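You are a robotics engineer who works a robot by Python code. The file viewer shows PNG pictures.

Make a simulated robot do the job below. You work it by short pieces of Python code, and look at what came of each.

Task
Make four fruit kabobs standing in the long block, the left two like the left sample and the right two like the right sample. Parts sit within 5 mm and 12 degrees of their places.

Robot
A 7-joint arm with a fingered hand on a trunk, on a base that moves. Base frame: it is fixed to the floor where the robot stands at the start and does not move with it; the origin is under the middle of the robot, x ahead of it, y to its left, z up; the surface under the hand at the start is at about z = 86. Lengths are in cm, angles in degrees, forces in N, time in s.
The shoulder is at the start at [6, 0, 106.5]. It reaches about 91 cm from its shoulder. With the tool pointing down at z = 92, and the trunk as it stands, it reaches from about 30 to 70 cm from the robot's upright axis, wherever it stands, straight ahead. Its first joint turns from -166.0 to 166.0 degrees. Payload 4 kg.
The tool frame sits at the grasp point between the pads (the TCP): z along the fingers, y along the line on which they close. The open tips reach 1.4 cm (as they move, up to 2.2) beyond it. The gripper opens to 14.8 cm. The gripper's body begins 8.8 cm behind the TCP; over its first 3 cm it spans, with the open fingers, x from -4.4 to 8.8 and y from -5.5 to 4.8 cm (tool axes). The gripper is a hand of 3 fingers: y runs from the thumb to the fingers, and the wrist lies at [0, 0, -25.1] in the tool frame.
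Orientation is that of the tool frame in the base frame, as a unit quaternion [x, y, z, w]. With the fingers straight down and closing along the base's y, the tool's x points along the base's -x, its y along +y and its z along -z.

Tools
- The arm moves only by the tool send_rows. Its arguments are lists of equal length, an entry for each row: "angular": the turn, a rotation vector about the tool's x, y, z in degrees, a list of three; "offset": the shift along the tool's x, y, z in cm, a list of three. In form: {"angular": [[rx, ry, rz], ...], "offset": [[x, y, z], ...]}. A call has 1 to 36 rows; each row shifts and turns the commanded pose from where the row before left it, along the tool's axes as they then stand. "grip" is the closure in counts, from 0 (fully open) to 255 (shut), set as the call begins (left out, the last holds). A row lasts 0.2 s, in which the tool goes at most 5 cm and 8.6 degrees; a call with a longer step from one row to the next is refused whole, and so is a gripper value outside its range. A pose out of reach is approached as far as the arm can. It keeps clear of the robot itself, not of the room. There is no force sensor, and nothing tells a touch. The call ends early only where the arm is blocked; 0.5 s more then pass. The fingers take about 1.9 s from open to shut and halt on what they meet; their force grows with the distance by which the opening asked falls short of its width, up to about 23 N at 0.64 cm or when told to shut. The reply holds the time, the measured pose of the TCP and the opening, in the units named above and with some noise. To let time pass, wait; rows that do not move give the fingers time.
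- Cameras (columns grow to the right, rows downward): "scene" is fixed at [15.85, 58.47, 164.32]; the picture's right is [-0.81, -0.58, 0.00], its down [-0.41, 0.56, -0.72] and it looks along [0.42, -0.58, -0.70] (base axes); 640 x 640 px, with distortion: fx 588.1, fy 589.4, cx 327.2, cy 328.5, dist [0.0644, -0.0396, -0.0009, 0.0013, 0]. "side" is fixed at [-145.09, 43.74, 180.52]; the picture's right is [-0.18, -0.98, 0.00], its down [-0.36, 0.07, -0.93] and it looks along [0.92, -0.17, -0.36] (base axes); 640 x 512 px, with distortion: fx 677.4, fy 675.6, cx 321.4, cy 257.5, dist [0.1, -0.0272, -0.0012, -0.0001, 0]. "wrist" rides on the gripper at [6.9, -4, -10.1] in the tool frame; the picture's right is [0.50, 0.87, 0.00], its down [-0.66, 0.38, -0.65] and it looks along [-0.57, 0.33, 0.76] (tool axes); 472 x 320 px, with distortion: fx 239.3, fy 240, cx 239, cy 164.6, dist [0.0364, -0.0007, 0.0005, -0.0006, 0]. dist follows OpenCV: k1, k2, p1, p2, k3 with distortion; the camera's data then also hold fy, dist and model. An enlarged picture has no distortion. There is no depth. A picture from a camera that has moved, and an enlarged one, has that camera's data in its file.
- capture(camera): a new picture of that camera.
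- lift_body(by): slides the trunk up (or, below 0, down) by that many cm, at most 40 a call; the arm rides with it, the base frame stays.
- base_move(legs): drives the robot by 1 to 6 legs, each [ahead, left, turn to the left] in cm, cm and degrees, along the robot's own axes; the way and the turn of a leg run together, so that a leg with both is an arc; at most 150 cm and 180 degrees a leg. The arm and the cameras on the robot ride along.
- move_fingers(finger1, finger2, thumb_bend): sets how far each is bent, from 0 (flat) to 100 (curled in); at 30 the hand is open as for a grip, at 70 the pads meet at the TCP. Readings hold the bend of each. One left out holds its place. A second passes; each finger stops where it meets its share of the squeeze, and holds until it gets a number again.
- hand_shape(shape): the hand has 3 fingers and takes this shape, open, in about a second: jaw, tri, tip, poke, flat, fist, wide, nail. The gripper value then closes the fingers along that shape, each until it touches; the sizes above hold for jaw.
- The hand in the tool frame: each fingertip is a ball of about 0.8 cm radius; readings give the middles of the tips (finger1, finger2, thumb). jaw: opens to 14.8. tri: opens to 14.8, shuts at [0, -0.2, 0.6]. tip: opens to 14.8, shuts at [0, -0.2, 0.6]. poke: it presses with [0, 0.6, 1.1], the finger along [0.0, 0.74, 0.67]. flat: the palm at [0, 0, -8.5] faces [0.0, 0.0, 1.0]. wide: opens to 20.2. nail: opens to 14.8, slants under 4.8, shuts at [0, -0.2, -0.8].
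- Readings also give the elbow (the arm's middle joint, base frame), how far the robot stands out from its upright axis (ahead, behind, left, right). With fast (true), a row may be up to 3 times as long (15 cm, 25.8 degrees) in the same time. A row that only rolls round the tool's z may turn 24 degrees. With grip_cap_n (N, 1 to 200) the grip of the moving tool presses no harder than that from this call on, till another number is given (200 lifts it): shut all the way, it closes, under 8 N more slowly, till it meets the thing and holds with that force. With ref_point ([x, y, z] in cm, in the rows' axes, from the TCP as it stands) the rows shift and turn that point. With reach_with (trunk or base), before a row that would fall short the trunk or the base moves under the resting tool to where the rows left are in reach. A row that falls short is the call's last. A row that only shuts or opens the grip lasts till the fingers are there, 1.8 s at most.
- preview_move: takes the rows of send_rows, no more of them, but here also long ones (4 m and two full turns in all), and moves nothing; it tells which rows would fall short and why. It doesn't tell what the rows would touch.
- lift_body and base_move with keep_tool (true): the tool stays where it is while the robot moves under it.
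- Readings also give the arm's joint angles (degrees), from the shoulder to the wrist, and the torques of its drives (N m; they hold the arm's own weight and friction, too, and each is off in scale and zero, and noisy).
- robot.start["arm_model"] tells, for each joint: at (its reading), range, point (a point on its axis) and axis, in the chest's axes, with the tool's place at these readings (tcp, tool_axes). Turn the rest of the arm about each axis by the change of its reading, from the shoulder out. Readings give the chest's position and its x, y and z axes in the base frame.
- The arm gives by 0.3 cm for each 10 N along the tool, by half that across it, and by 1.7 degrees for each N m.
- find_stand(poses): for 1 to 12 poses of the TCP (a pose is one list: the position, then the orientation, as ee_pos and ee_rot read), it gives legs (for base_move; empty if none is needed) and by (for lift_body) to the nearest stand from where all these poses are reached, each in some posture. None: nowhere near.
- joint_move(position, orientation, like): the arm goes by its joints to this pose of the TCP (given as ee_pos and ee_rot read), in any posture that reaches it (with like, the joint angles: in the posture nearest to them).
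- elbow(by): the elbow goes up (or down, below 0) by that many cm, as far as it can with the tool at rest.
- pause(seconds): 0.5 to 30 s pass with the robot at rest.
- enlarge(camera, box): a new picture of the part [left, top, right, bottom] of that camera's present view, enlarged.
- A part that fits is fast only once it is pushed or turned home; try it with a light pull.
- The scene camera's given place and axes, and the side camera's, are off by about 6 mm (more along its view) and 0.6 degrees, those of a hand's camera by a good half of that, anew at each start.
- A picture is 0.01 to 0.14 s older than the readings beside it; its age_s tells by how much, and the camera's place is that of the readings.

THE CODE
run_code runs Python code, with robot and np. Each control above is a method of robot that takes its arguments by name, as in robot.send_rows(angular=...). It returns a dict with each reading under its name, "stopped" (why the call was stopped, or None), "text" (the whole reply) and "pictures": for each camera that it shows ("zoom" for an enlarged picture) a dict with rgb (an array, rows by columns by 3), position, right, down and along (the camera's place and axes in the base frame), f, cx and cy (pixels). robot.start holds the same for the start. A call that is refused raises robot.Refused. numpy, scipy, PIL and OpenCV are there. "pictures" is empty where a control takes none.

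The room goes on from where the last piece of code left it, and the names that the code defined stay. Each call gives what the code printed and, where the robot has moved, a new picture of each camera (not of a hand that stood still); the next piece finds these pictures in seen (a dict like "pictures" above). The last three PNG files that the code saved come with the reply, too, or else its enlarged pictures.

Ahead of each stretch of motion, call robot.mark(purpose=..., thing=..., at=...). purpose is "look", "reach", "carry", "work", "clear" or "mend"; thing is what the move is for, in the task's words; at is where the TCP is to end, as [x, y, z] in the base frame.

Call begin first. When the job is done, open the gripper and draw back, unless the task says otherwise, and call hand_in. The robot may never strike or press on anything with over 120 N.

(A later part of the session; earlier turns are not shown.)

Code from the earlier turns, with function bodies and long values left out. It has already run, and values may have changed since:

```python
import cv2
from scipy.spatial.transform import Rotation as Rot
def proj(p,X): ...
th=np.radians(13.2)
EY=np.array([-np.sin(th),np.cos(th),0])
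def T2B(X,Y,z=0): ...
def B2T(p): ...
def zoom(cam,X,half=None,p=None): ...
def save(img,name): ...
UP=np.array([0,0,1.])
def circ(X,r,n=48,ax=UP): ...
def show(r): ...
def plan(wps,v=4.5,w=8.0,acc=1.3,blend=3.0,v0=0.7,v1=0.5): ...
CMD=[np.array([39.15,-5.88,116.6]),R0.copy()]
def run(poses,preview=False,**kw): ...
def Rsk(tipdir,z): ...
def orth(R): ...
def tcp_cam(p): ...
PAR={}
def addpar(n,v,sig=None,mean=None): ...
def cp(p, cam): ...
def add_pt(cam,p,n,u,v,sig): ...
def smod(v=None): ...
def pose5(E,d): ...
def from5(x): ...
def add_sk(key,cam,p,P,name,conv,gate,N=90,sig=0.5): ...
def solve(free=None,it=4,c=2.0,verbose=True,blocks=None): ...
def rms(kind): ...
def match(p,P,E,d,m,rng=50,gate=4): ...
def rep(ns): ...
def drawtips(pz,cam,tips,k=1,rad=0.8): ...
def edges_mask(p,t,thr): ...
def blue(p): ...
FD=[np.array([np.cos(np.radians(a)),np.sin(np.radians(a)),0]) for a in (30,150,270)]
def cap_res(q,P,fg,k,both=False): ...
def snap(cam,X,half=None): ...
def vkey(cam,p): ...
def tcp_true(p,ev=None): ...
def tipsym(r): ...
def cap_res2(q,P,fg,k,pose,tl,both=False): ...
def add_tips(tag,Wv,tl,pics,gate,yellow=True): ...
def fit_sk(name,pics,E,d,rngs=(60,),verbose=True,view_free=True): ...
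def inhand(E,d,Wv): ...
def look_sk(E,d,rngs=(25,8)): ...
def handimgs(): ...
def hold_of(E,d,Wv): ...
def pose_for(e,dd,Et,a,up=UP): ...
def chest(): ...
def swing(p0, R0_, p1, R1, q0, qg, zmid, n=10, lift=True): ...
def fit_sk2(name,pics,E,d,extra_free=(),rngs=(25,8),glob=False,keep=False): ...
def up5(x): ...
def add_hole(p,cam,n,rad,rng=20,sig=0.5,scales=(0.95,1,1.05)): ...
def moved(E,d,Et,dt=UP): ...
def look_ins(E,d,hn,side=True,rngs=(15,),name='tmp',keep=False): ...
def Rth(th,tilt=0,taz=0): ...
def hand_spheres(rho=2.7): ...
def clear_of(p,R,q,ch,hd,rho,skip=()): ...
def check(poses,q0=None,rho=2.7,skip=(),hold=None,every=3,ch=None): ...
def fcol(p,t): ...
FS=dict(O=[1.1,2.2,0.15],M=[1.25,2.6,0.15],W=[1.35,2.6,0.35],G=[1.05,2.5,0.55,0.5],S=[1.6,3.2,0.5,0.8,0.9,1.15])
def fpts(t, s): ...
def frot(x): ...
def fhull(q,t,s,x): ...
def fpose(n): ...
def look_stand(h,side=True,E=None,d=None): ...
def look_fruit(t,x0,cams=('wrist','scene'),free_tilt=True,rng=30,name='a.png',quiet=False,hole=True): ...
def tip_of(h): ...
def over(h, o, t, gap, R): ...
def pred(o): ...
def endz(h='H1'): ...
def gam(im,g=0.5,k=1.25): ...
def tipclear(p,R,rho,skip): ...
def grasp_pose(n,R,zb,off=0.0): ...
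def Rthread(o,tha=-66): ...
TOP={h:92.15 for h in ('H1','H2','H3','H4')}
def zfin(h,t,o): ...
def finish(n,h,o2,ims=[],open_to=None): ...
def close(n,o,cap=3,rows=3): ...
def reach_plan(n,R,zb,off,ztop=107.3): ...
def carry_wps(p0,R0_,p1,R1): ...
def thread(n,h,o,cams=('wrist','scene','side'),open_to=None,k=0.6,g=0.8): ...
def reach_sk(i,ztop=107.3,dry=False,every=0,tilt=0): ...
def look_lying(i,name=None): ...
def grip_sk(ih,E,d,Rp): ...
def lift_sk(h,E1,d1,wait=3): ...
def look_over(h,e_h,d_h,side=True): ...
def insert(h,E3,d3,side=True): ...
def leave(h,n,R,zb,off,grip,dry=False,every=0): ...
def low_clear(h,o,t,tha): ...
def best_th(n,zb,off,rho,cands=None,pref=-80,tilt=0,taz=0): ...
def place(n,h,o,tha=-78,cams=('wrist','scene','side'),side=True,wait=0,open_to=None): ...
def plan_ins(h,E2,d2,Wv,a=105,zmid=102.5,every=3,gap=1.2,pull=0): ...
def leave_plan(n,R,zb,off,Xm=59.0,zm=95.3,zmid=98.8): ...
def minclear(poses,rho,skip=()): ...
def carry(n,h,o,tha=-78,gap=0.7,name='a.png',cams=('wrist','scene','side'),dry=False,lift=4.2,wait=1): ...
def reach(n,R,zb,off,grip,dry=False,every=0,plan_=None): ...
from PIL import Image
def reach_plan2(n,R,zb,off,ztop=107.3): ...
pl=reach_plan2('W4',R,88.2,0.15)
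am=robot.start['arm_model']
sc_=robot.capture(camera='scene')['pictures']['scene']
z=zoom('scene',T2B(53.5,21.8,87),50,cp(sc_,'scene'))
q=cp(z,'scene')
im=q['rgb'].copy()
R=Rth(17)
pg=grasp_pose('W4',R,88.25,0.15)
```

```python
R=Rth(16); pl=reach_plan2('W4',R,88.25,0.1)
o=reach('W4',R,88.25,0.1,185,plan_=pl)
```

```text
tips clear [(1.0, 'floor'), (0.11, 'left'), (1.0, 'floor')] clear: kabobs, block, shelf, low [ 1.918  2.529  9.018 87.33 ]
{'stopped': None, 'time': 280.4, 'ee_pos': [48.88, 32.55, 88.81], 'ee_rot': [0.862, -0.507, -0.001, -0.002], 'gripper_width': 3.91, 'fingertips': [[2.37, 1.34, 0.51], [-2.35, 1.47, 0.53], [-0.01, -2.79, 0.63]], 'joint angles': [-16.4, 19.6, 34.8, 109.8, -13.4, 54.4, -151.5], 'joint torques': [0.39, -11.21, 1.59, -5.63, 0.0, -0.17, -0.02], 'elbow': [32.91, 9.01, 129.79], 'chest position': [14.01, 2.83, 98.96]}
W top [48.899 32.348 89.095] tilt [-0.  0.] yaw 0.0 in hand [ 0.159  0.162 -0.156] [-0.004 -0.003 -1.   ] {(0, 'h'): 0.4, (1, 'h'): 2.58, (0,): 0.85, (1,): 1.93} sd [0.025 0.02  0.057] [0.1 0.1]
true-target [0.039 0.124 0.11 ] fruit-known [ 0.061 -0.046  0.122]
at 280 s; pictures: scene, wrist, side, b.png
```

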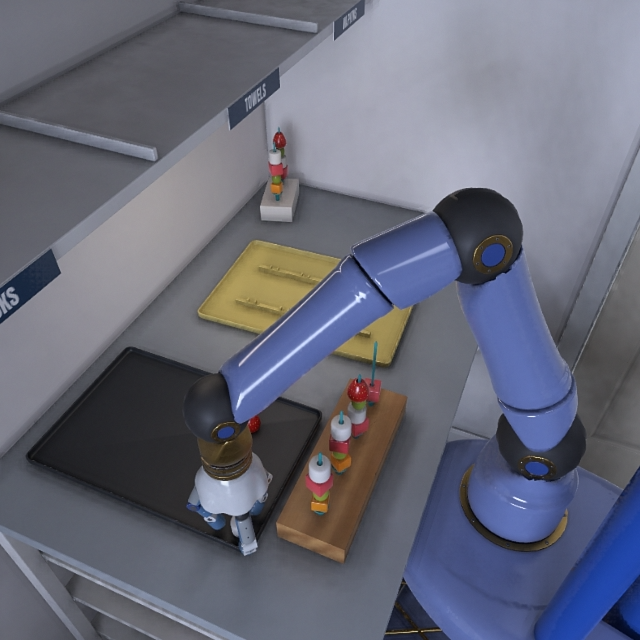

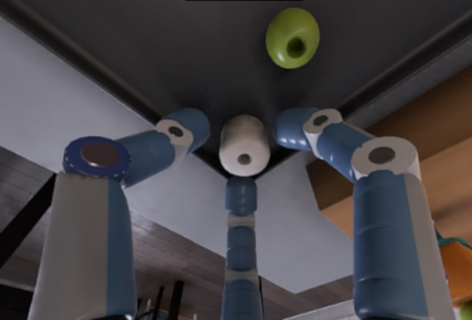

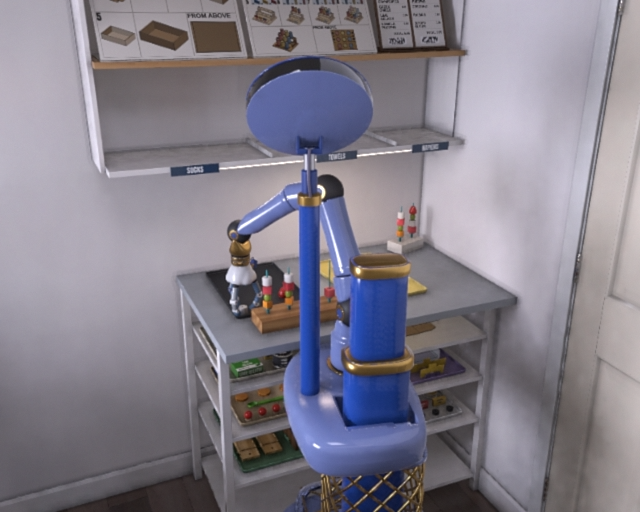

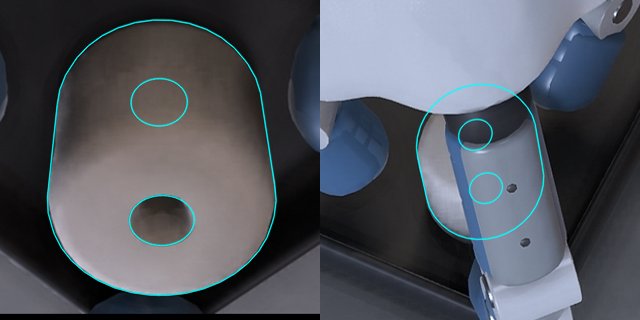

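```python
p=CMD[0]+np.array([0,-0.12,-0.04])
r=run([(p,CMD[1])]*4,grip=255,grip_cap_n=3); show(r)
o=look_fruit('W',o['x'].copy(),cams=('wrist',))
carry_wps0=carry_wps
def carry_wps2(p0,R0_,p1,R1):
    rv=Rot.from_matrix(R0_.T@R1).as_rotvec(); Rm=lambda t:R0_@Rot.from_rotvec(rv*t).as_matrix()
    a=B2T(p0); b=B2T(p1)
    return [(T2B(max(a[0],55.0),a[1]-2.5,96.5),Rm(0.04)),(T2B(max(a[0]-1.5,55.0),b[1]+(a[1]-b[1])*0.52,102.0),Rm(0.4)),(T2B(b[0]+6.0,b[1]+2.6,p1[2]+1.0),Rm(0.85)),(T2B(b[0]+2.2,b[1]+0.9,p1[2]+3.2),R1),(p1+UP*3.0,R1),(p1,R1)]
carry_wps=carry_wps2
look_stand('H4',side=False)
carry('W4','H4',o,dry=True)
```

```text
{'stopped': None, 'time': 281.6, 'ee_pos': [48.96, 32.36, 88.66], 'ee_rot': [0.862, -0.507, -0.001, -0.003], 'gripper_width': 1.99, 'fingertips': [[1.88, 1.04, 0.63], [-1.58, 0.98, 0.54], [-0.03, -1.7, 0.74]], 'joint angles': [-16.3, 19.4, 34.8, 110.1, -13.3, 54.2, -151.6], 'joint torques': [0.08, -10.51, 1.7, -6.13, -0.04, -0.09, 0.0], 'elbow': [32.87, 8.81, 129.93], 'chest position': [14.01, 2.83, 98.96]}
W top [48.636 32.056 88.961] tilt [0.3 1.4] yaw 0.0 in hand [ 0.058  0.333 -0.125] [ 0.013 -0.021 -1.   ] {(0, 'h'): 0.22, (0,): 0.56} sd [0.04  0.025 0.045] [1. 1.]
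H4 end-hole [ 0.035  0.004 -2.951] dir [-0.001  0.002  1.   ] tip-hole [ 0.011  0.043 14.206] {0: 1.04} [0.023 0.035 0.037 0.002 0.004]
clear: kabobs, block, shelf, low [ 3.679  2.568  9.053 87.29 ]
0 [55.  20.3 88.8] skewers 5.0 block 2.6 shelf 15.4 low 87.3  [ -16.   20.   35.  110.  -14.   55. -152.] 0.0
1 [55.  20.3 89.8] skewers 5.0 block 2.6 shelf 14.7 low 88.3  [ -16.   19.   35.  109.  -13.   56. -152.] 0.0
2 [55.  20.2 92.1] skewers 5.1 block 3.4 shelf 13.1 low 90.6  [ -16.   16.   35.  107.  -11.   60. -154.] 0.0
3 [55.  18.6 95.3] skewers 5.0 block 5.2 shelf 11.2 low 93.8  [ -13.   13.   35.  106.   -8.   64. -156.] 0.0
4 [55.  16.  97.5] skewers 5.4 block 7.1 shelf 10.2 low 96.0  [  -9.    9.   35.  106.   -6.   67. -154.] 0.0
5 [55.  13.7 98.8] skewers 4.4 block 8.3 shelf 9.7 low 97.3  [  -5.    6.   35.  106.   -4.   69. -150.] 0.0
6 [ 55.   11.5 100.1] skewers 3.9 block 9.4 shelf 9.3 low 98.6  [  -1.    4.   35.  106.   -3.   71. -146.] 0.0
7 [ 55.    9.2 101.4] skewers 4.8 block 10.5 shelf 9.1 low 99.9  [   3.    2.   35.  106.   -2.   73. -143.] 0.0
8 [ 54.6   7.1 102.6] skewers 4.6 block 11.5 shelf 9.3 low 101.1  [   7.   -0.   35.  105.   -1.   75. -139.] 0.0
9 [ 53.9   5.1 103.8] skewers 3.8 block 12.5 shelf 10.0 low 102.3  [  11.   -3.   35.  106.    1.   77. -136.] 0.0
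10 [ 53.1   3.1 105.1] skewers 3.7 block 13.5 shelf 10.7 low 103.5  [  15.   -6.   35.  106.    2.   79. -133.] 0.0
11 [ 52.4   1.1 106.3] skewers 3.7 block 14.7 shelf 11.4 low 104.7  [  20.   -8.   35.  105.    3.   81. -130.] 0.0
12 [ 51.6  -0.9 107.5] skewers 4.5 block 15.9 shelf 12.1 low 105.9  [  25.  -10.   35.  105.    4.   83. -126.] 0.0
13 [ 50.5  -2.6 108.7] skewers 4.4 block 17.1 shelf 13.1 low 107.1  [  30.  -12.   35.  104.    6.   86. -123.] 0.0
14 [ 48.5  -3.6 109.9] skewers 4.3 block 18.1 shelf 15.1 low 108.4  [  35.  -17.   35.  105.    8.   89. -121.] 0.0
15 [ 45.8  -4.8 110.3] skewers 4.4 block 18.1 shelf 17.7 low 108.7  [  43.  -23.   35.  108.   11.   91. -126.] 0.0
16 [ 45.   -5.1 108.4] skewers 2.9 block 16.7 shelf 18.6 low 106.8  [  45.  -25.   35.  113.   13.   88. -128.] 0.0
17 [ 45.   -5.1 107.4] skewers 2.2 block 15.8 shelf 18.6 low 105.9  [  45.  -25.   35.  114.   13.   87. -128.] 0.0
n 18 min clear: skewers 2.2 block 2.6 shelf 9.1 low 87.3 ik err 0.00
every row is in reach
fingertips at the last pose, as now bent (base frame): [[42.8, 5.6, 106.8], [46.0, 7.0, 106.8], [45.7, 3.9, 106.8]]
at 282 s; pictures: scene, wrist, side, a.png
```

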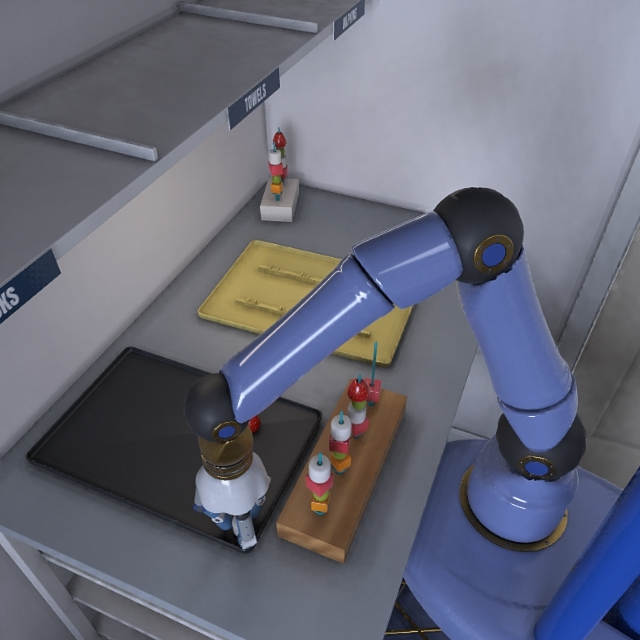

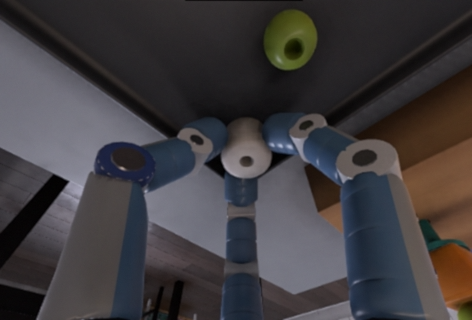

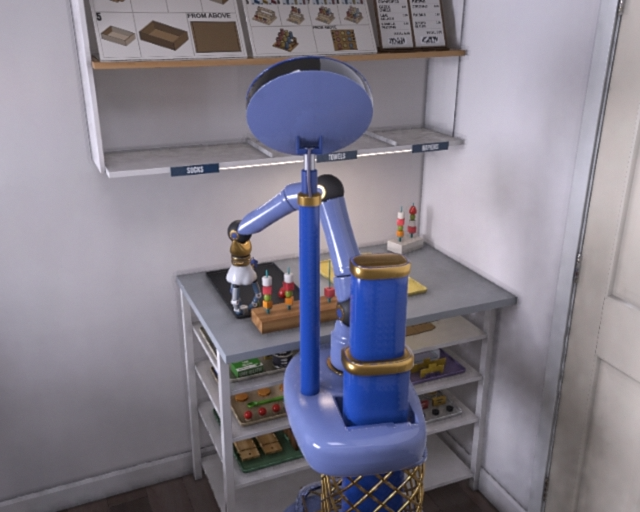

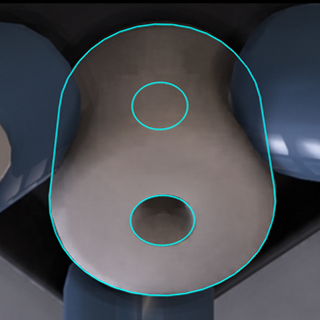

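```python
o,ok=place('W4','H4',o,cams=('wrist','scene'),side=False,wait=0)
print(ok,TOP)
```

```text
H4 end-hole [ 0.036  0.003 -2.951] dir [-0.001  0.002  1.   ] tip-hole [ 0.012  0.043 14.206] {0: 1.02} [0.023 0.035 0.037 0.002 0.004]
low clear ([np.float64(2.67), np.float64(2.25), np.float64(2.17)], array([  -1.,  -16.,    5.,  130.,    0.,   66., -109.]), np.float64(0.0))
clear: kabobs, block, shelf, low [ 3.679  2.582  9.053 88.327]
{'stopped': None, 'time': 285.6, 'ee_pos': [44.87, 5.51, 107.29], 'ee_rot': [-0.218, 0.976, -0.011, -0.004], 'gripper_width': 2.16, 'fingertips': [[1.75, 1.13, 0.62], [-1.58, 0.98, 0.54], [-0.03, -1.69, 0.58]], 'joint angles': [10.0, -19.6, 12.5, 114.8, 2.8, 84.5, -113.5], 'joint torques': [-0.01, -2.23, -0.63, -7.04, -0.11, -0.02, -0.04], 'elbow': [12.15, 5.14, 131.61], 'chest position': [14.01, 2.82, 98.96]}
W top [ 44.562   5.811 107.435] tilt [-3.1 -0.7] yaw -94.0 in hand [ 0.125  0.339 -0.255] [-0.001  0.034 -0.999] {(0, 'h'): 0.51, (1, 'h'): 0.41, (0,): 0.84, (1,): 1.31} sd [0.024 0.041 0.044] [0.6 0.5]
moved in hand [ 0.067  0.006 -0.13 ] bottom - tip [-0.201  0.088  0.573]
after 3 cm: slip 0.03 tilt 1.3 top-tip [-0.068  0.142] in hand [ 0.104  0.352 -0.232] true-cmd [-0.199  0.301 -0.037] stopped None
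{'stopped': None, 'time': 290.1, 'ee_pos': [45.14, 5.2, 97.33], 'ee_rot': [-0.218, 0.976, 0.006, -0.004], 'gripper_width': 3.99, 'fingertips': [[2.56, 1.54, 0.62], [-2.57, 1.45, 0.59], [-0.03, -2.85, 0.67]], 'joint angles': [11.3, -16.1, 13.0, 129.8, 4.6, 66.3, -115.7], 'joint torques': [-0.04, -3.2, -0.53, -6.79, -0.03, -0.06, -0.02], 'elbow': [14.38, 4.9, 132.31], 'chest position': [13.97, 2.78, 98.94]}
rests with its top at 97.32 (expected 97.35) off axis [ 0.056 -0.102] tilt [0.03  0.254]
True {'H1': 101.89999999999999, 'H2': 101.92999999999999, 'H3': 103.0, 'H4': 97.35}
at 290 s; pictures: scene, wrist, side, b.png, a.png
```

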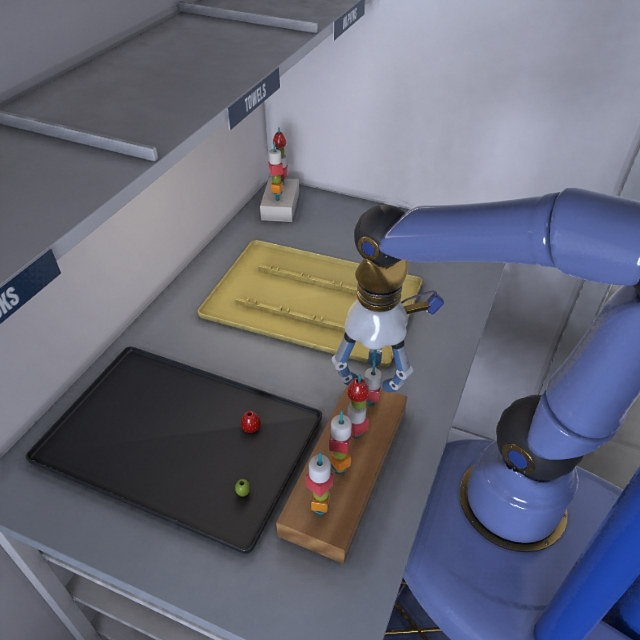

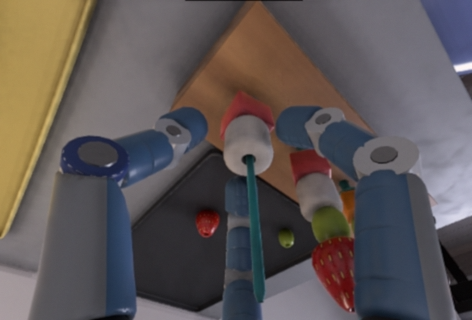

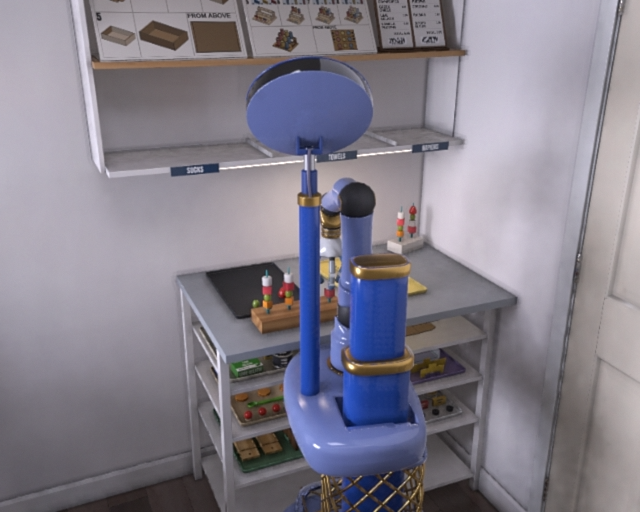

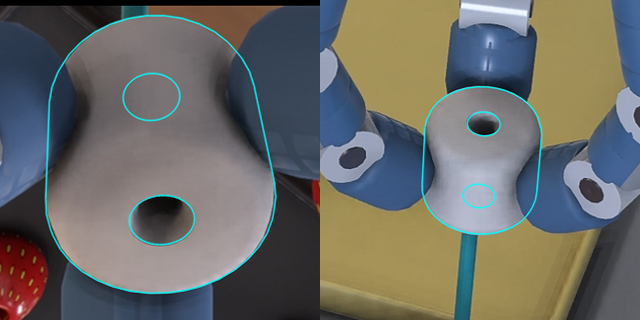

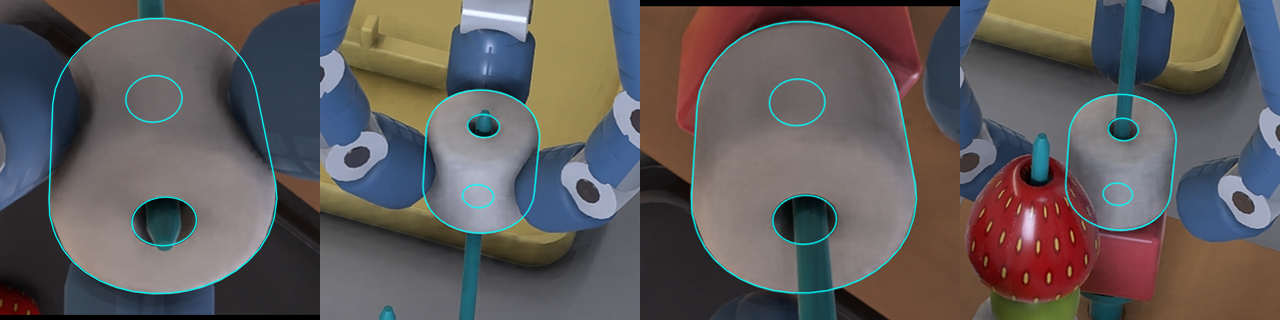

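```python
for a in (-78,-70,-60,-50):
    R=Rth(a)
    for f in (reach_plan,reach_plan2):
        pg,poses=f('G4',R,87.68,0.2); k=int(np.argmax([p[2] for p,_ in poses]))
        print(a,f.__name__,tipclear(pg,R,2.5,'G4'),minclear(poses[k:],2.6),minclear([(pg+UP*z,R) for z in np.arange(0,12,1.)],2.6),len(poses))
```

```text
-78 reach_plan [(0.43, 'floor'), (0.43, 'floor'), (0.43, 'floor')] [ 0.924  2.301  9.312 86.76 ] [ 2.762  2.301  7.125 86.76 ] 13
-78 reach_plan2 [(0.43, 'floor'), (0.43, 'floor'), (0.43, 'floor')] [ 2.054  2.301  6.71  86.76 ] [ 2.762  2.301  7.125 86.76 ] 14
-70 reach_plan [(0.43, 'floor'), (0.43, 'floor'), (0.43, 'floor')] [ 0.964  2.161  9.29  86.76 ] [ 3.532  2.161  7.1   86.76 ] 13
-70 reach_plan2 [(0.43, 'floor'), (0.43, 'floor'), (0.43, 'floor')] [ 2.053  2.161  6.683 86.76 ] [ 3.532  2.161  7.1   86.76 ] 14
-60 reach_plan [(0.43, 'floor'), (0.43, 'floor'), (0.43, 'floor')] [ 1.069  2.117  9.265 86.76 ] [ 4.459  2.117  7.071 86.76 ] 13
-60 reach_plan2 [(0.43, 'floor'), (0.43, 'floor'), (0.43, 'floor')] [ 2.05   2.117  6.649 86.76 ] [ 4.459  2.117  7.071 86.76 ] 14
-50 reach_plan [(0.43, 'floor'), (0.43, 'floor'), (0.43, 'floor')] [ 1.132  2.218  9.241 86.76 ] [ 4.675  2.218  7.045 86.76 ] 13
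-50 reach_plan2 [(0.43, 'floor'), (0.43, 'floor'), (0.43, 'floor')] [ 2.048  2.218  6.617 86.76 ] [ 4.675  2.218  7.045 86.76 ] 14
at 290 s; pictures: none, as the robot has not moved
```

```python
R=Rth(-65); pl=reach_plan2('G4',R,87.68,0.2)
o=reach('G4',R,87.68,0.2,194,plan_=pl)
if o is not None and np.linalg.norm(o['x'][:3]-PAR['G4'])<0.25:
    o=close('G4',o)
```

```text
tips clear [(0.43, 'floor'), (0.43, 'floor'), (0.43, 'floor')] clear: kabobs, block, shelf, low [ 2.061  2.113  6.666 86.76 ]
{'stopped': None, 'time': 293.4, 'ee_pos': [52.67, 27.9, 88.39], 'ee_rot': [-0.327, 0.945, 0.0, 0.002], 'gripper_width': 3.41, 'fingertips': [[2.2, 1.32, 0.56], [-2.18, 1.19, 0.54], [0.02, -2.5, 0.61]], 'joint angles': [-12.2, 18.8, 30.0, 110.5, -11.7, 53.5, -80.1], 'joint torques': [-0.03, -10.49, 1.31, -5.65, -0.13, -0.1, 0.03], 'elbow': [33.67, 7.62, 129.65], 'chest position': [13.97, 2.78, 98.94]}
G top [52.56  27.93  88.865] tilt [0. 0.] yaw -0.0 in hand [ 0.101  0.072 -0.398] [-0.003 -0.002 -1.   ] {(0, 'h'): 0.55, (1, 'h'): 0.09, (0,): 0.94, (1,): 1.19} sd [0.027 0.023 0.056] [0.1 0.1]
true-target [0.02  0.163 0.207] fruit-known [ 0.018  0.    -0.012]
{'stopped': None, 'time': 294.6, 'ee_pos': [52.63, 27.61, 88.17], 'ee_rot': [-0.327, 0.945, 0.0, 0.002], 'gripper_width': 1.69, 'fingertips': [[1.45, 0.79, 0.72], [-1.5, 0.76, 0.65], [-0.03, -1.71, 0.56]], 'joint angles': [-12.0, 18.7, 29.9, 111.1, -11.8, 53.0, -80.2], 'joint torques': [-0.1, -10.72, 1.2, -5.88, -0.04, -0.05, 0.02], 'elbow': [33.28, 7.49, 129.77], 'chest position': [13.97, 2.78, 98.94]}
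G top [52.65  27.725 88.874] tilt [1.1 0.3] yaw -0.0 in hand [-0.024  0.026 -0.725] [ 0.004 -0.02  -1.   ] {(0, 'h'): 1.1, (1, 'h'): 0.25, (0,): 0.8, (1,): 1.32} sd [0.033 0.024 0.057] [0.6 0.7]
at 295 s; pictures: scene, wrist, side, b.png, a.png
```

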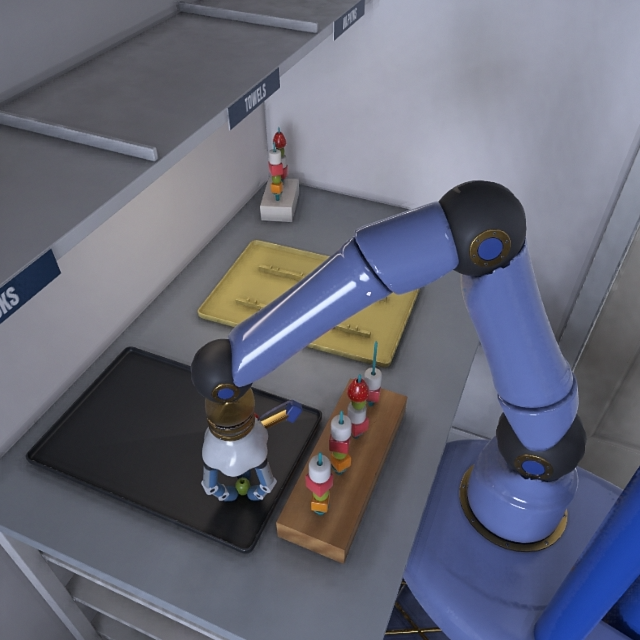

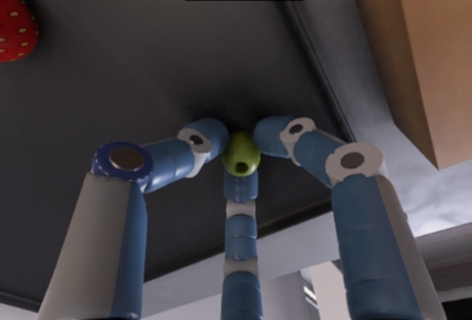

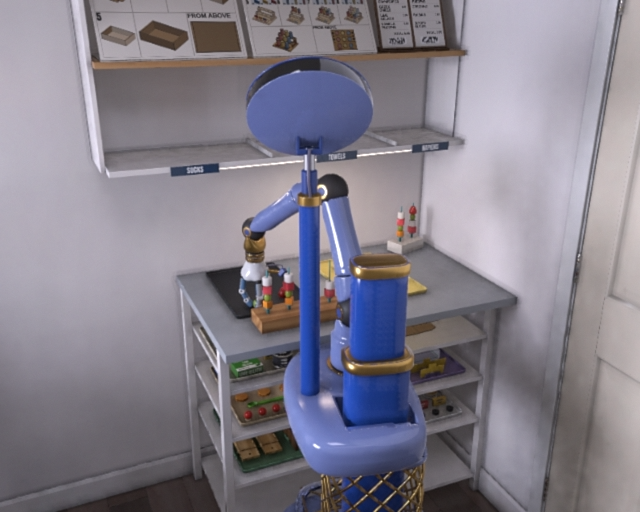

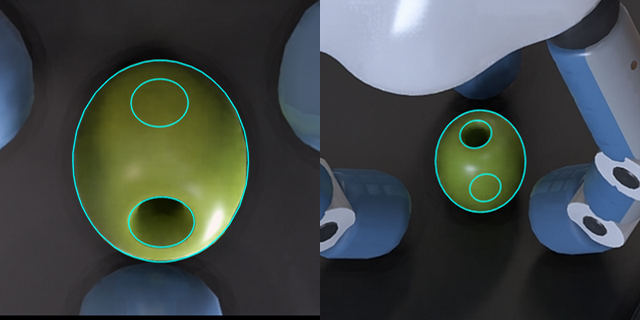

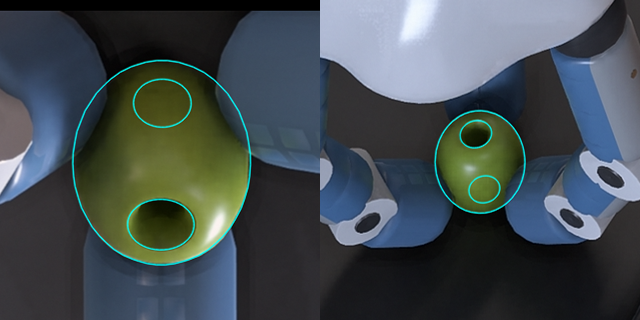

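```python
o,ok=place('G4','H4',o,cams=('wrist','scene'),side=False,wait=1)
print(ok,TOP)
```

```text
H4 end-hole [ 0.031 -0.003 -2.949] dir [-0.001  0.     1.   ] tip-hole [ 0.02  -0.    14.208] {0: 1.21} [0.024 0.035 0.037 0.002 0.003]
low clear ([np.float64(2.41), np.float64(1.98), np.float64(1.98)], array([  -1.,  -18.,    5.,  128.,    0.,   69., -109.]), np.float64(0.0))
clear: kabobs, block, shelf, low [ 3.659  2.211  7.762 86.595]
{'stopped': None, 'time': 297.6, 'ee_pos': [44.5, 5.44, 106.71], 'ee_rot': [-0.218, 0.976, -0.007, 0.002], 'gripper_width': 1.7, 'fingertips': [[1.35, 0.82, 0.56], [-1.48, 0.67, 0.6], [-0.03, -1.71, 0.56]], 'joint angles': [11.1, -20.5, 12.8, 116.3, 3.8, 83.4, -114.5], 'joint torques': [-0.05, -2.77, -0.78, -6.77, -0.12, -0.12, -0.04], 'elbow': [12.05, 5.31, 131.92], 'chest position': [13.96, 2.78, 98.98]}
G top [ 44.573   5.619 107.494] tilt [ 0.5 -1.6] yaw -12.8 in hand [-0.105  0.055 -0.663] [ 0.031 -0.011 -0.999] {(0, 'h'): 0.07, (1, 'h'): 0.42, (0,): 0.81, (1,): 1.31} sd [0.027 0.042 0.045] [0.6 0.6]
moved in hand [-0.082  0.03   0.062] bottom - tip [-0.162  0.097  0.679]
after 3 cm: slip 0.03 tilt 1.0 top-tip [-0.013  0.023] in hand [-0.087  0.039 -0.683] true-cmd [-0.233  0.052 -0.023] stopped None
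{'stopped': None, 'time': 301.7, 'ee_pos': [44.81, 5.72, 99.44], 'ee_rot': [-0.218, 0.976, -0.01, -0.006], 'gripper_width': 3.5, 'fingertips': [[2.36, 1.33, 0.58], [-2.26, 1.41, 0.61], [-0.08, -2.69, 0.64]], 'joint angles': [10.1, -17.7, 13.9, 127.4, 3.1, 70.4, -112.9], 'joint torques': [0.04, -2.83, -0.39, -6.78, -0.08, -0.02, -0.01], 'elbow': [13.4, 4.84, 132.01], 'chest position': [13.97, 2.78, 98.98]}
rests with its top at 99.73 (expected 99.85) off axis [0.075 0.077] tilt [-2.082  1.158]
True {'H1': 101.89999999999999, 'H2': 101.92999999999999, 'H3': 103.0, 'H4': 99.85}
at 302 s; pictures: scene, wrist, side, b.png, a.png
```

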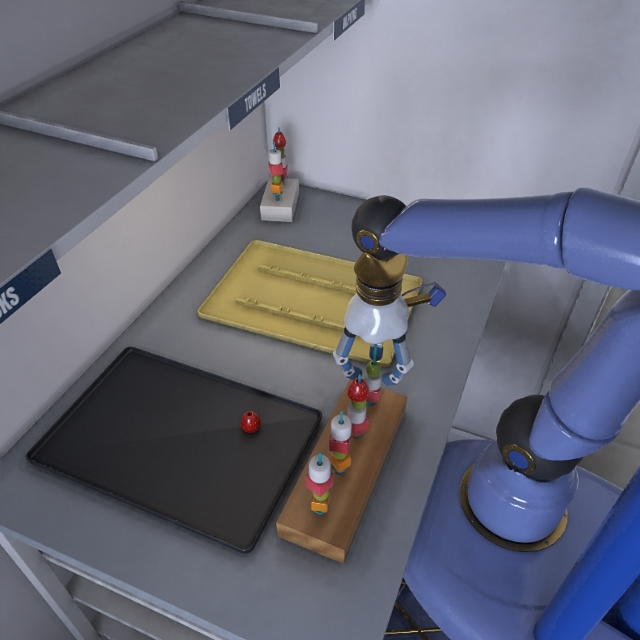

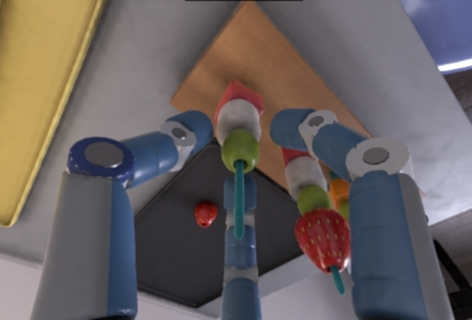

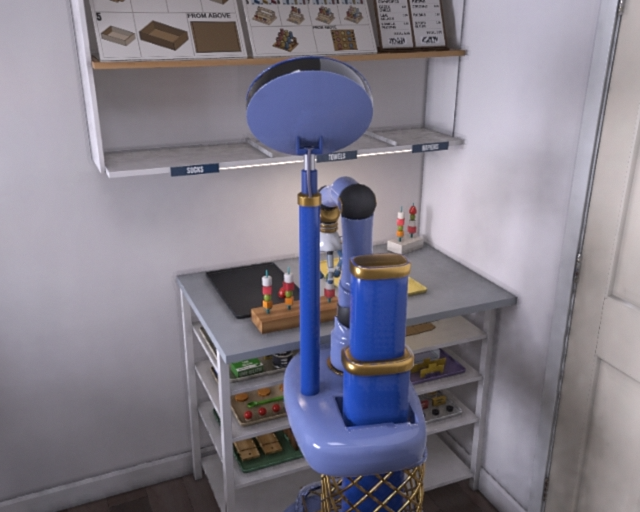

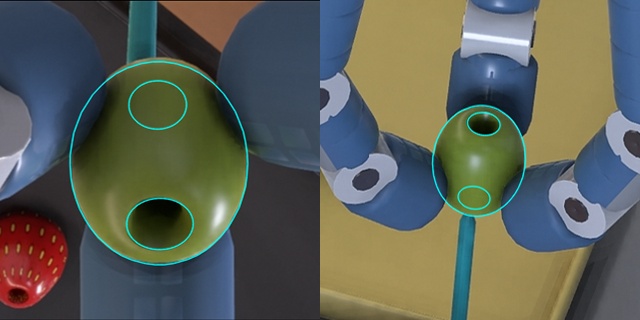

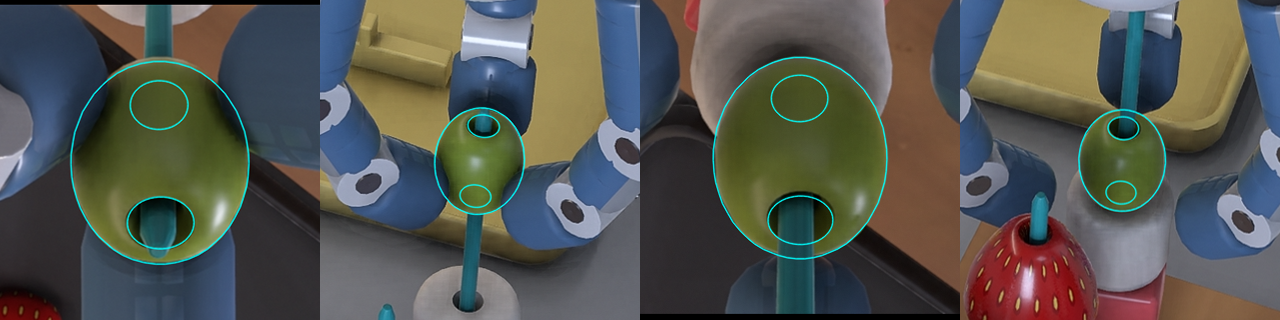

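```python
carry_wps=carry_wps0
o=reach('S2',Rth(-76),87.44,0.15,174)
if o is not None and np.linalg.norm(o['x'][:3]-PAR['S2'])<0.25:
    o=close('S2',o)
    print('ball height over the strawberry bottom', FS['S'][1]+o['top'][2]-0.6)
```

```text
tips clear [(0.19, 'floor'), (0.19, 'floor'), (0.19, 'floor')] clear: kabobs, block, shelf, low [ 2.294  6.38   6.075 86.52 ]
{'stopped': None, 'time': 304.5, 'ee_pos': [59.56, 18.04, 87.98], 'ee_rot': [-0.234, 0.972, 0.001, 0.001], 'gripper_width': 4.54, 'fingertips': [[2.65, 1.6, 0.61], [-2.74, 1.62, 0.61], [-0.04, -3.17, 0.63]], 'joint angles': [0.5, 20.5, 25.9, 108.2, -10.9, 53.6, -86.4], 'joint torques': [0.32, -12.17, 1.19, -5.84, 0.05, -0.12, -0.05], 'elbow': [34.97, 4.15, 129.43], 'chest position': [13.98, 2.78, 98.96]}
S top [59.425 18.326 89.668] tilt [-0. -0.] yaw 0.0 in hand [-0.032  0.111 -1.558] [-0.     0.001 -1.   ] {(0, 'h'): 0.47, (1, 'h'): 0.13, (0,): 0.95, (1,): 1.03} sd [0.029 0.027 0.051] [0.1 0.1]
true-target [-0.088  0.08   0.09 ] fruit-known [-0.043  0.06   0.091]
{'stopped': None, 'time': 306.1, 'ee_pos': [59.53, 18.04, 87.98], 'ee_rot': [-0.234, 0.972, 0.0, 0.001], 'gripper_width': 2.55, 'fingertips': [[1.87, 1.19, 0.62], [-1.79, 1.1, 0.62], [-0.01, -2.16, 0.65]], 'joint angles': [0.5, 20.4, 25.9, 108.3, -10.9, 53.6, -86.4], 'joint torques': [-0.01, -11.57, 1.31, -6.15, 0.0, -0.06, -0.02], 'elbow': [34.97, 4.15, 129.43], 'chest position': [13.98, 2.78, 98.96]}
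S top [59.387 18.193 89.699] tilt [0.8 0.1] yaw 0.0 in hand [ 0.049 -0.007 -1.595] [ 0.004 -0.012 -1.   ] {(0, 'h'): 0.78, (1, 'h'): 0.45, (0,): 1.09, (1,): 1.09} sd [0.033 0.031 0.052] [0.5 0.4]
ball height over the strawberry bottom 0.9579089246224942
at 306 s; pictures: scene, wrist, side, b.png, a.png
```

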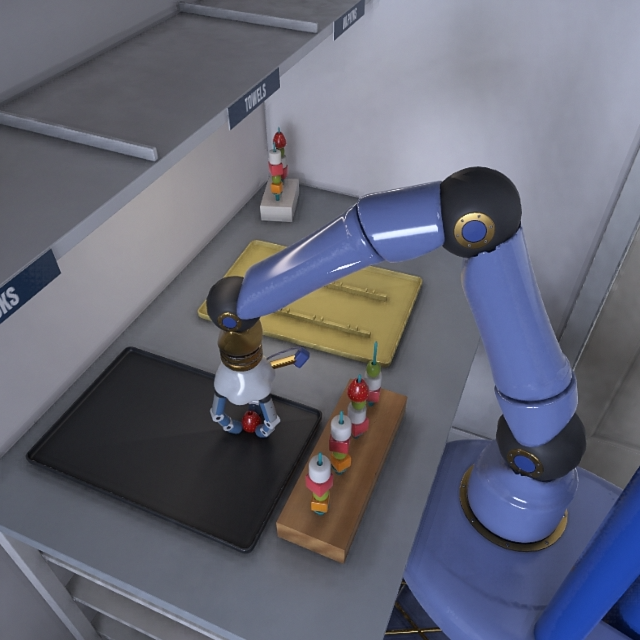

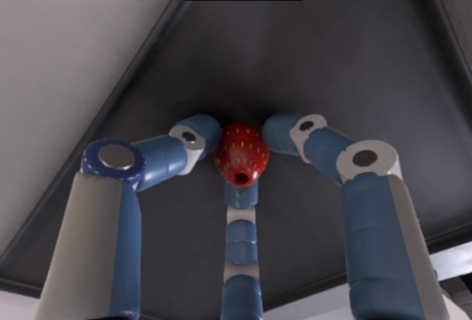

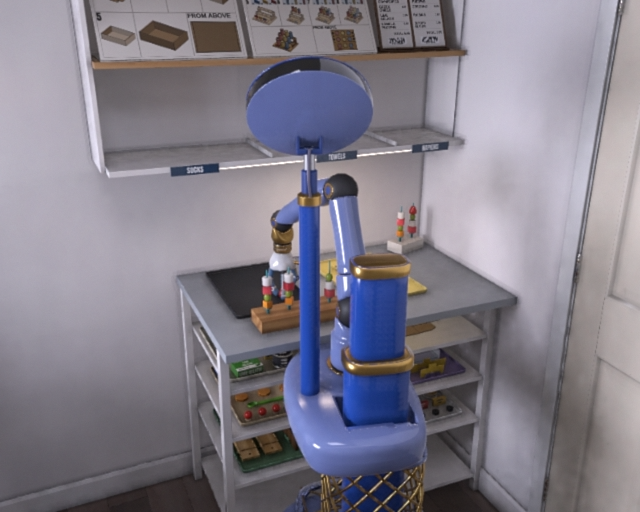

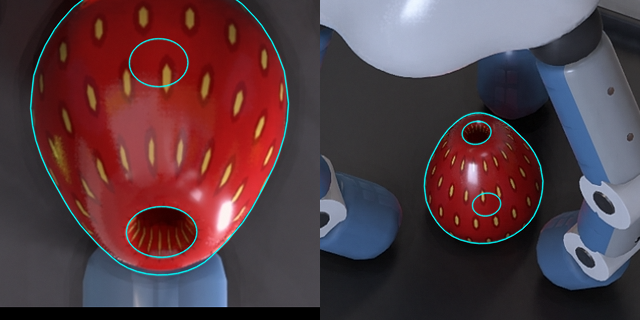

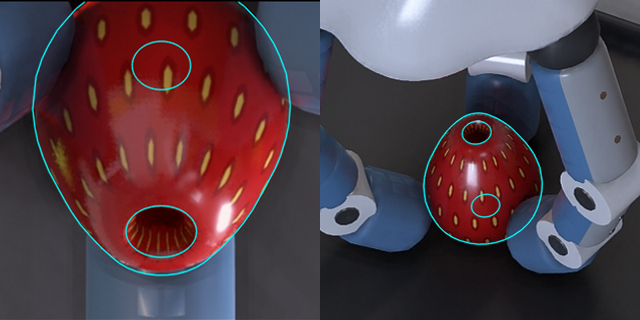

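```python
o,ok=place('S2','H4',o,cams=('wrist','scene'),side=False,wait=1,open_to=172)
print(ok,TOP)
```

```text
H4 end-hole [ 0.012 -0.006 -2.953] dir [-0.001  0.003  1.   ] tip-hole [ 0.001  0.051 14.204] {0: 1.6} [0.024 0.033 0.037 0.002 0.003]
low clear ([np.float64(2.34), np.float64(1.98), np.float64(2.14)], array([  -1.,  -18.,    5.,  124.,    1.,   74., -110.]), np.float64(0.0))
clear: kabobs, block, shelf, low [ 3.562  6.81   7.104 86.52 ]
{'stopped': None, 'time': 309.1, 'ee_pos': [44.69, 5.64, 106.64], 'ee_rot': [-0.219, 0.976, -0.003, 0.0], 'gripper_width': 2.55, 'fingertips': [[1.87, 1.19, 0.62], [-1.85, 0.99, 0.6], [-0.01, -2.16, 0.65]], 'joint angles': [11.7, -20.2, 13.4, 116.3, 4.3, 83.3, -114.7], 'joint torques': [0.1, -2.07, -0.34, -7.32, -0.12, -0.01, -0.01], 'elbow': [12.22, 5.13, 131.75], 'chest position': [13.97, 2.78, 98.96]}
S top [ 44.644   5.732 108.118] tilt [-1.4  1.7] yaw -1.8 in hand [-0.005 -0.031 -1.569] [-0.036  0.003 -0.999] {(0, 'h'): 1.23, (1, 'h'): 0.32, (0,): 1.43, (1,): 2.22} sd [0.026 0.044 0.045] [0.5 0.4]
moved in hand [-0.054 -0.024  0.026] bottom - tip [-0.23   0.06   0.624]
after 3 cm: slip 0.04 tilt 1.2 top-tip [-0.036  0.024] in hand [ 0.023 -0.035 -1.598] true-cmd [-0.204  0.138 -0.112] stopped None
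{'stopped': None, 'time': 312.8, 'ee_pos': [44.86, 5.57, 101.6], 'ee_rot': [-0.218, 0.976, 0.001, 0.008], 'gripper_width': 4.57, 'fingertips': [[2.79, 1.61, 0.62], [-2.7, 1.58, 0.57], [0.03, -3.24, 0.68]], 'joint angles': [11.0, -19.8, 12.9, 124.9, 4.7, 73.5, -115.1], 'joint torques': [0.05, -2.55, -0.33, -6.83, -0.04, -0.05, -0.02], 'elbow': [12.16, 4.97, 131.49], 'chest position': [13.97, 2.78, 98.96]}
rests with its top at 103.01 (expected 103.00) off axis [ 0.021 -0.004] tilt [-0.266 -0.756]
True {'H1': 101.89999999999999, 'H2': 101.92999999999999, 'H3': 103.0, 'H4': 103.0}
at 313 s; pictures: scene, wrist, side, b.png, a.png
```

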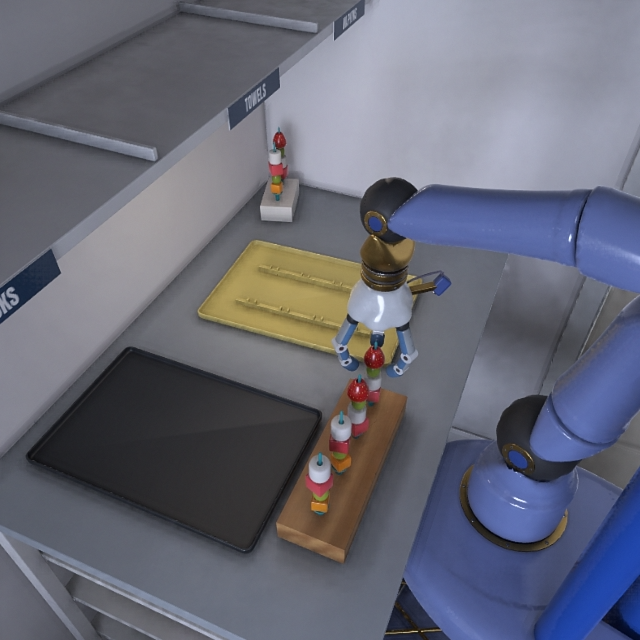

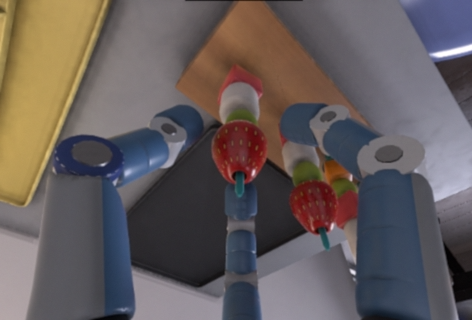

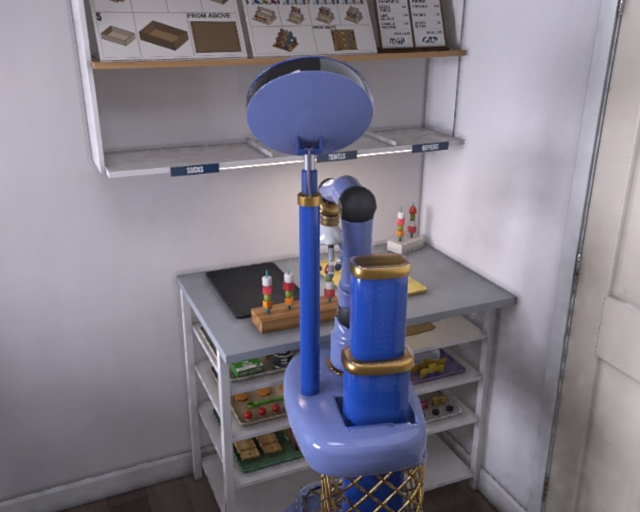

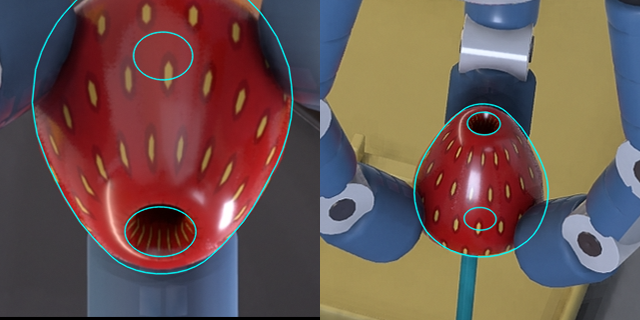

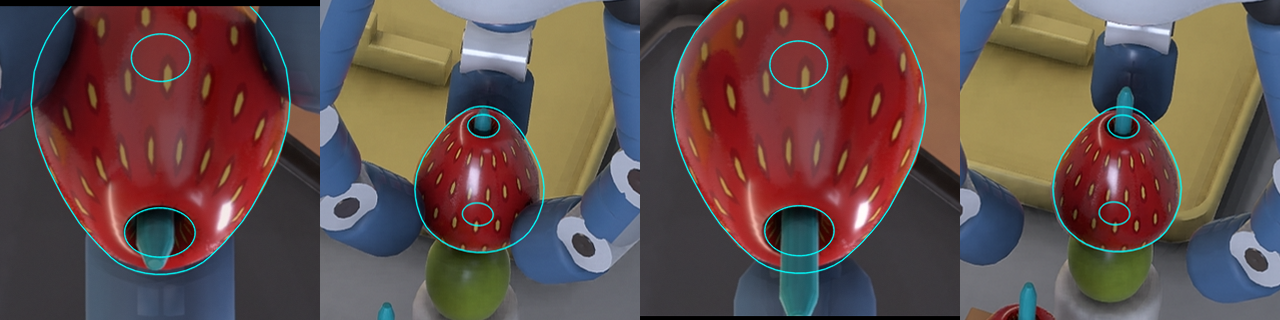

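```python
p0,R0_=CMD[0].copy(),CMD[1].copy(); a=B2T(p0)
pe=T2B(a[0]-1.0,a[1]-11,118)
poses=plan([(p0,R0_),(np.r_[p0[:2],111.0],R0_),(pe,R0_)],blend=2.0,v0=0.8,v1=0.5,acc=1.1)
check(poses,rho=3.25,every=1); tx=run(poses,preview=True)['text']; print(tx[:80])
if tx.startswith('every row'):
    robot.mark(purpose='clear',thing='fruit kabobs',at=pe.tolist())
    k=next(j for j,(p,_) in enumerate(poses) if p[2]>107.5)+1
    r=run(poses[:k]); r=run(poses[k:],grip=0); show(r)
```

```text
0 [ 45.1  -4.9 103. ] skewers 0.2 block 11.3 shelf 19.2 low 101.4  [  11.  -20.   13.  123.    5.   76. -115.] 0.0
1 [ 45.1  -4.9 105.4] skewers 1.9 block 13.7 shelf 19.2 low 103.8  [  12.  -20.   13.  119.    5.   80. -115.] 0.0
2 [ 45.1  -4.9 108.8] skewers 3.8 block 17.2 shelf 19.2 low 107.3  [  12.  -20.   13.  112.    4.   86. -115.] 0.0
3 [ 44.9  -7.1 112.4] skewers 6.8 block 18.4 shelf 19.4 low 110.8  [  18.  -19.   13.  105.    4.   92. -120.] 0.0
4 [ 44.6 -10.6 114.6] skewers 9.5 block 18.3 shelf 19.7 low 113.0  [  25.  -17.   13.  100.    4.   96. -127.] 0.0
5 [ 44.3 -13.3 116.3] skewers 12.0 block 18.2 shelf 19.9 low 114.8  [  30.  -15.   13.   95.    4.   99. -132.] 0.0
6 [ 44.2 -15.1 117.4] skewers 13.8 block 18.1 shelf 20.1 low 115.9  [  33.  -13.   13.   92.    3.  100. -135.] 0.0
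7 [ 44.1 -15.9 118. ] skewers 14.8 block 18.1 shelf 20.2 low 116.4  [  35.  -12.   13.   90.    3.  101. -136.] 0.0
n 8 min clear: skewers 0.2 block 11.3 shelf 19.2 low 101.4 ik err 0.00
every row is in reach
fingertips at the last pose, as now bent (base frame): [[4
{'stopped': None, 'time': 315.4, 'ee_pos': [46.45, -5.4, 117.99], 'ee_rot': [-0.218, 0.976, 0.0, 0.009], 'gripper_width': 14.34, 'fingertips': [[7.07, 4.15, 0.49], [-7.1, 4.04, 0.63], [0.01, -8.1, 0.64]], 'joint angles': [16.2, -12.3, -1.3, 89.8, 0.3, 101.6, -132.5], 'joint torques': [-0.4, -3.72, 0.38, -6.5, -0.15, -0.02, 0.05], 'elbow': [16.61, 3.57, 132.64], 'chest position': [13.96, 2.79, 98.92]}
at 315 s; pictures: scene, wrist, side
```

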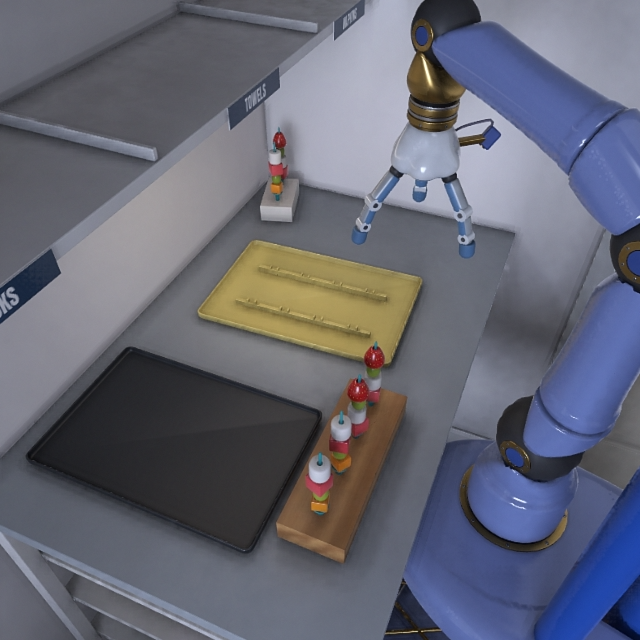

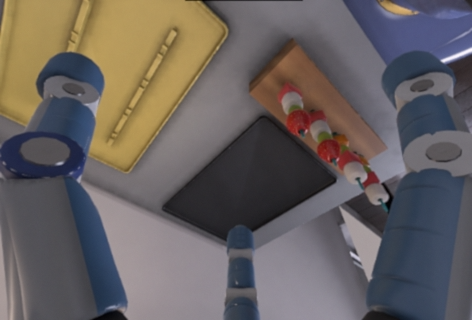

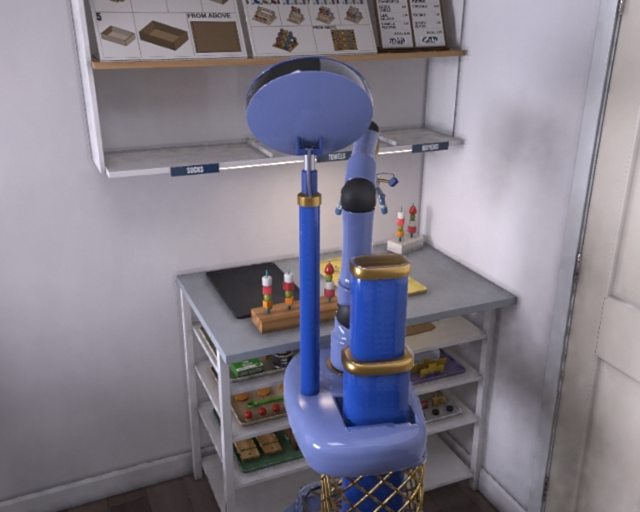

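```python
ims=[]
for cam,box in [('side',[245,245,345,345]),('side',[365,180,445,260]),('scene',[260,335,450,525]),('wrist',[265,70,405,210])]:
    z=robot.enlarge(camera=cam,box=box)['pictures']['zoom']['rgb']
    ims.append(np.array(Image.fromarray(z).resize((600,600))))
Image.fromarray(np.vstack([np.hstack(ims[:2]),np.hstack(ims[2:])])).save('final.png')
for h,t in (('H1','W'),('H2','W'),('H3','S'),('H4','S')):
    x0=np.r_[PAR[h][:2],TOP[h],0,0,th]
    f=look_fruit(t,x0,cams=('scene','side') if h!='H3' else ('scene',),name=None,quiet=True,hole=False,rng=10)
    print(h,'top fruit off axis',(f['x'][:3]-PAR[h])[:2],'top z %.2f'%f['x'][2],'tilt',np.degrees(f['x'][3:5]).round(1))
```

```text
H1 top fruit off axis [0.083 0.087] top z 102.00 tilt [ 0.1 -0.1]
H2 top fruit off axis [-0.041 -0.017] top z 101.99 tilt [ 0.2 -0.1]
H3 top fruit off axis [ 0.625 -0.947] top z 101.62 tilt [0.2 0.3]
H4 top fruit off axis [0.011 0.156] top z 103.02 tilt [-3.6 -1.8]
at 315 s; pictures: final.png
```

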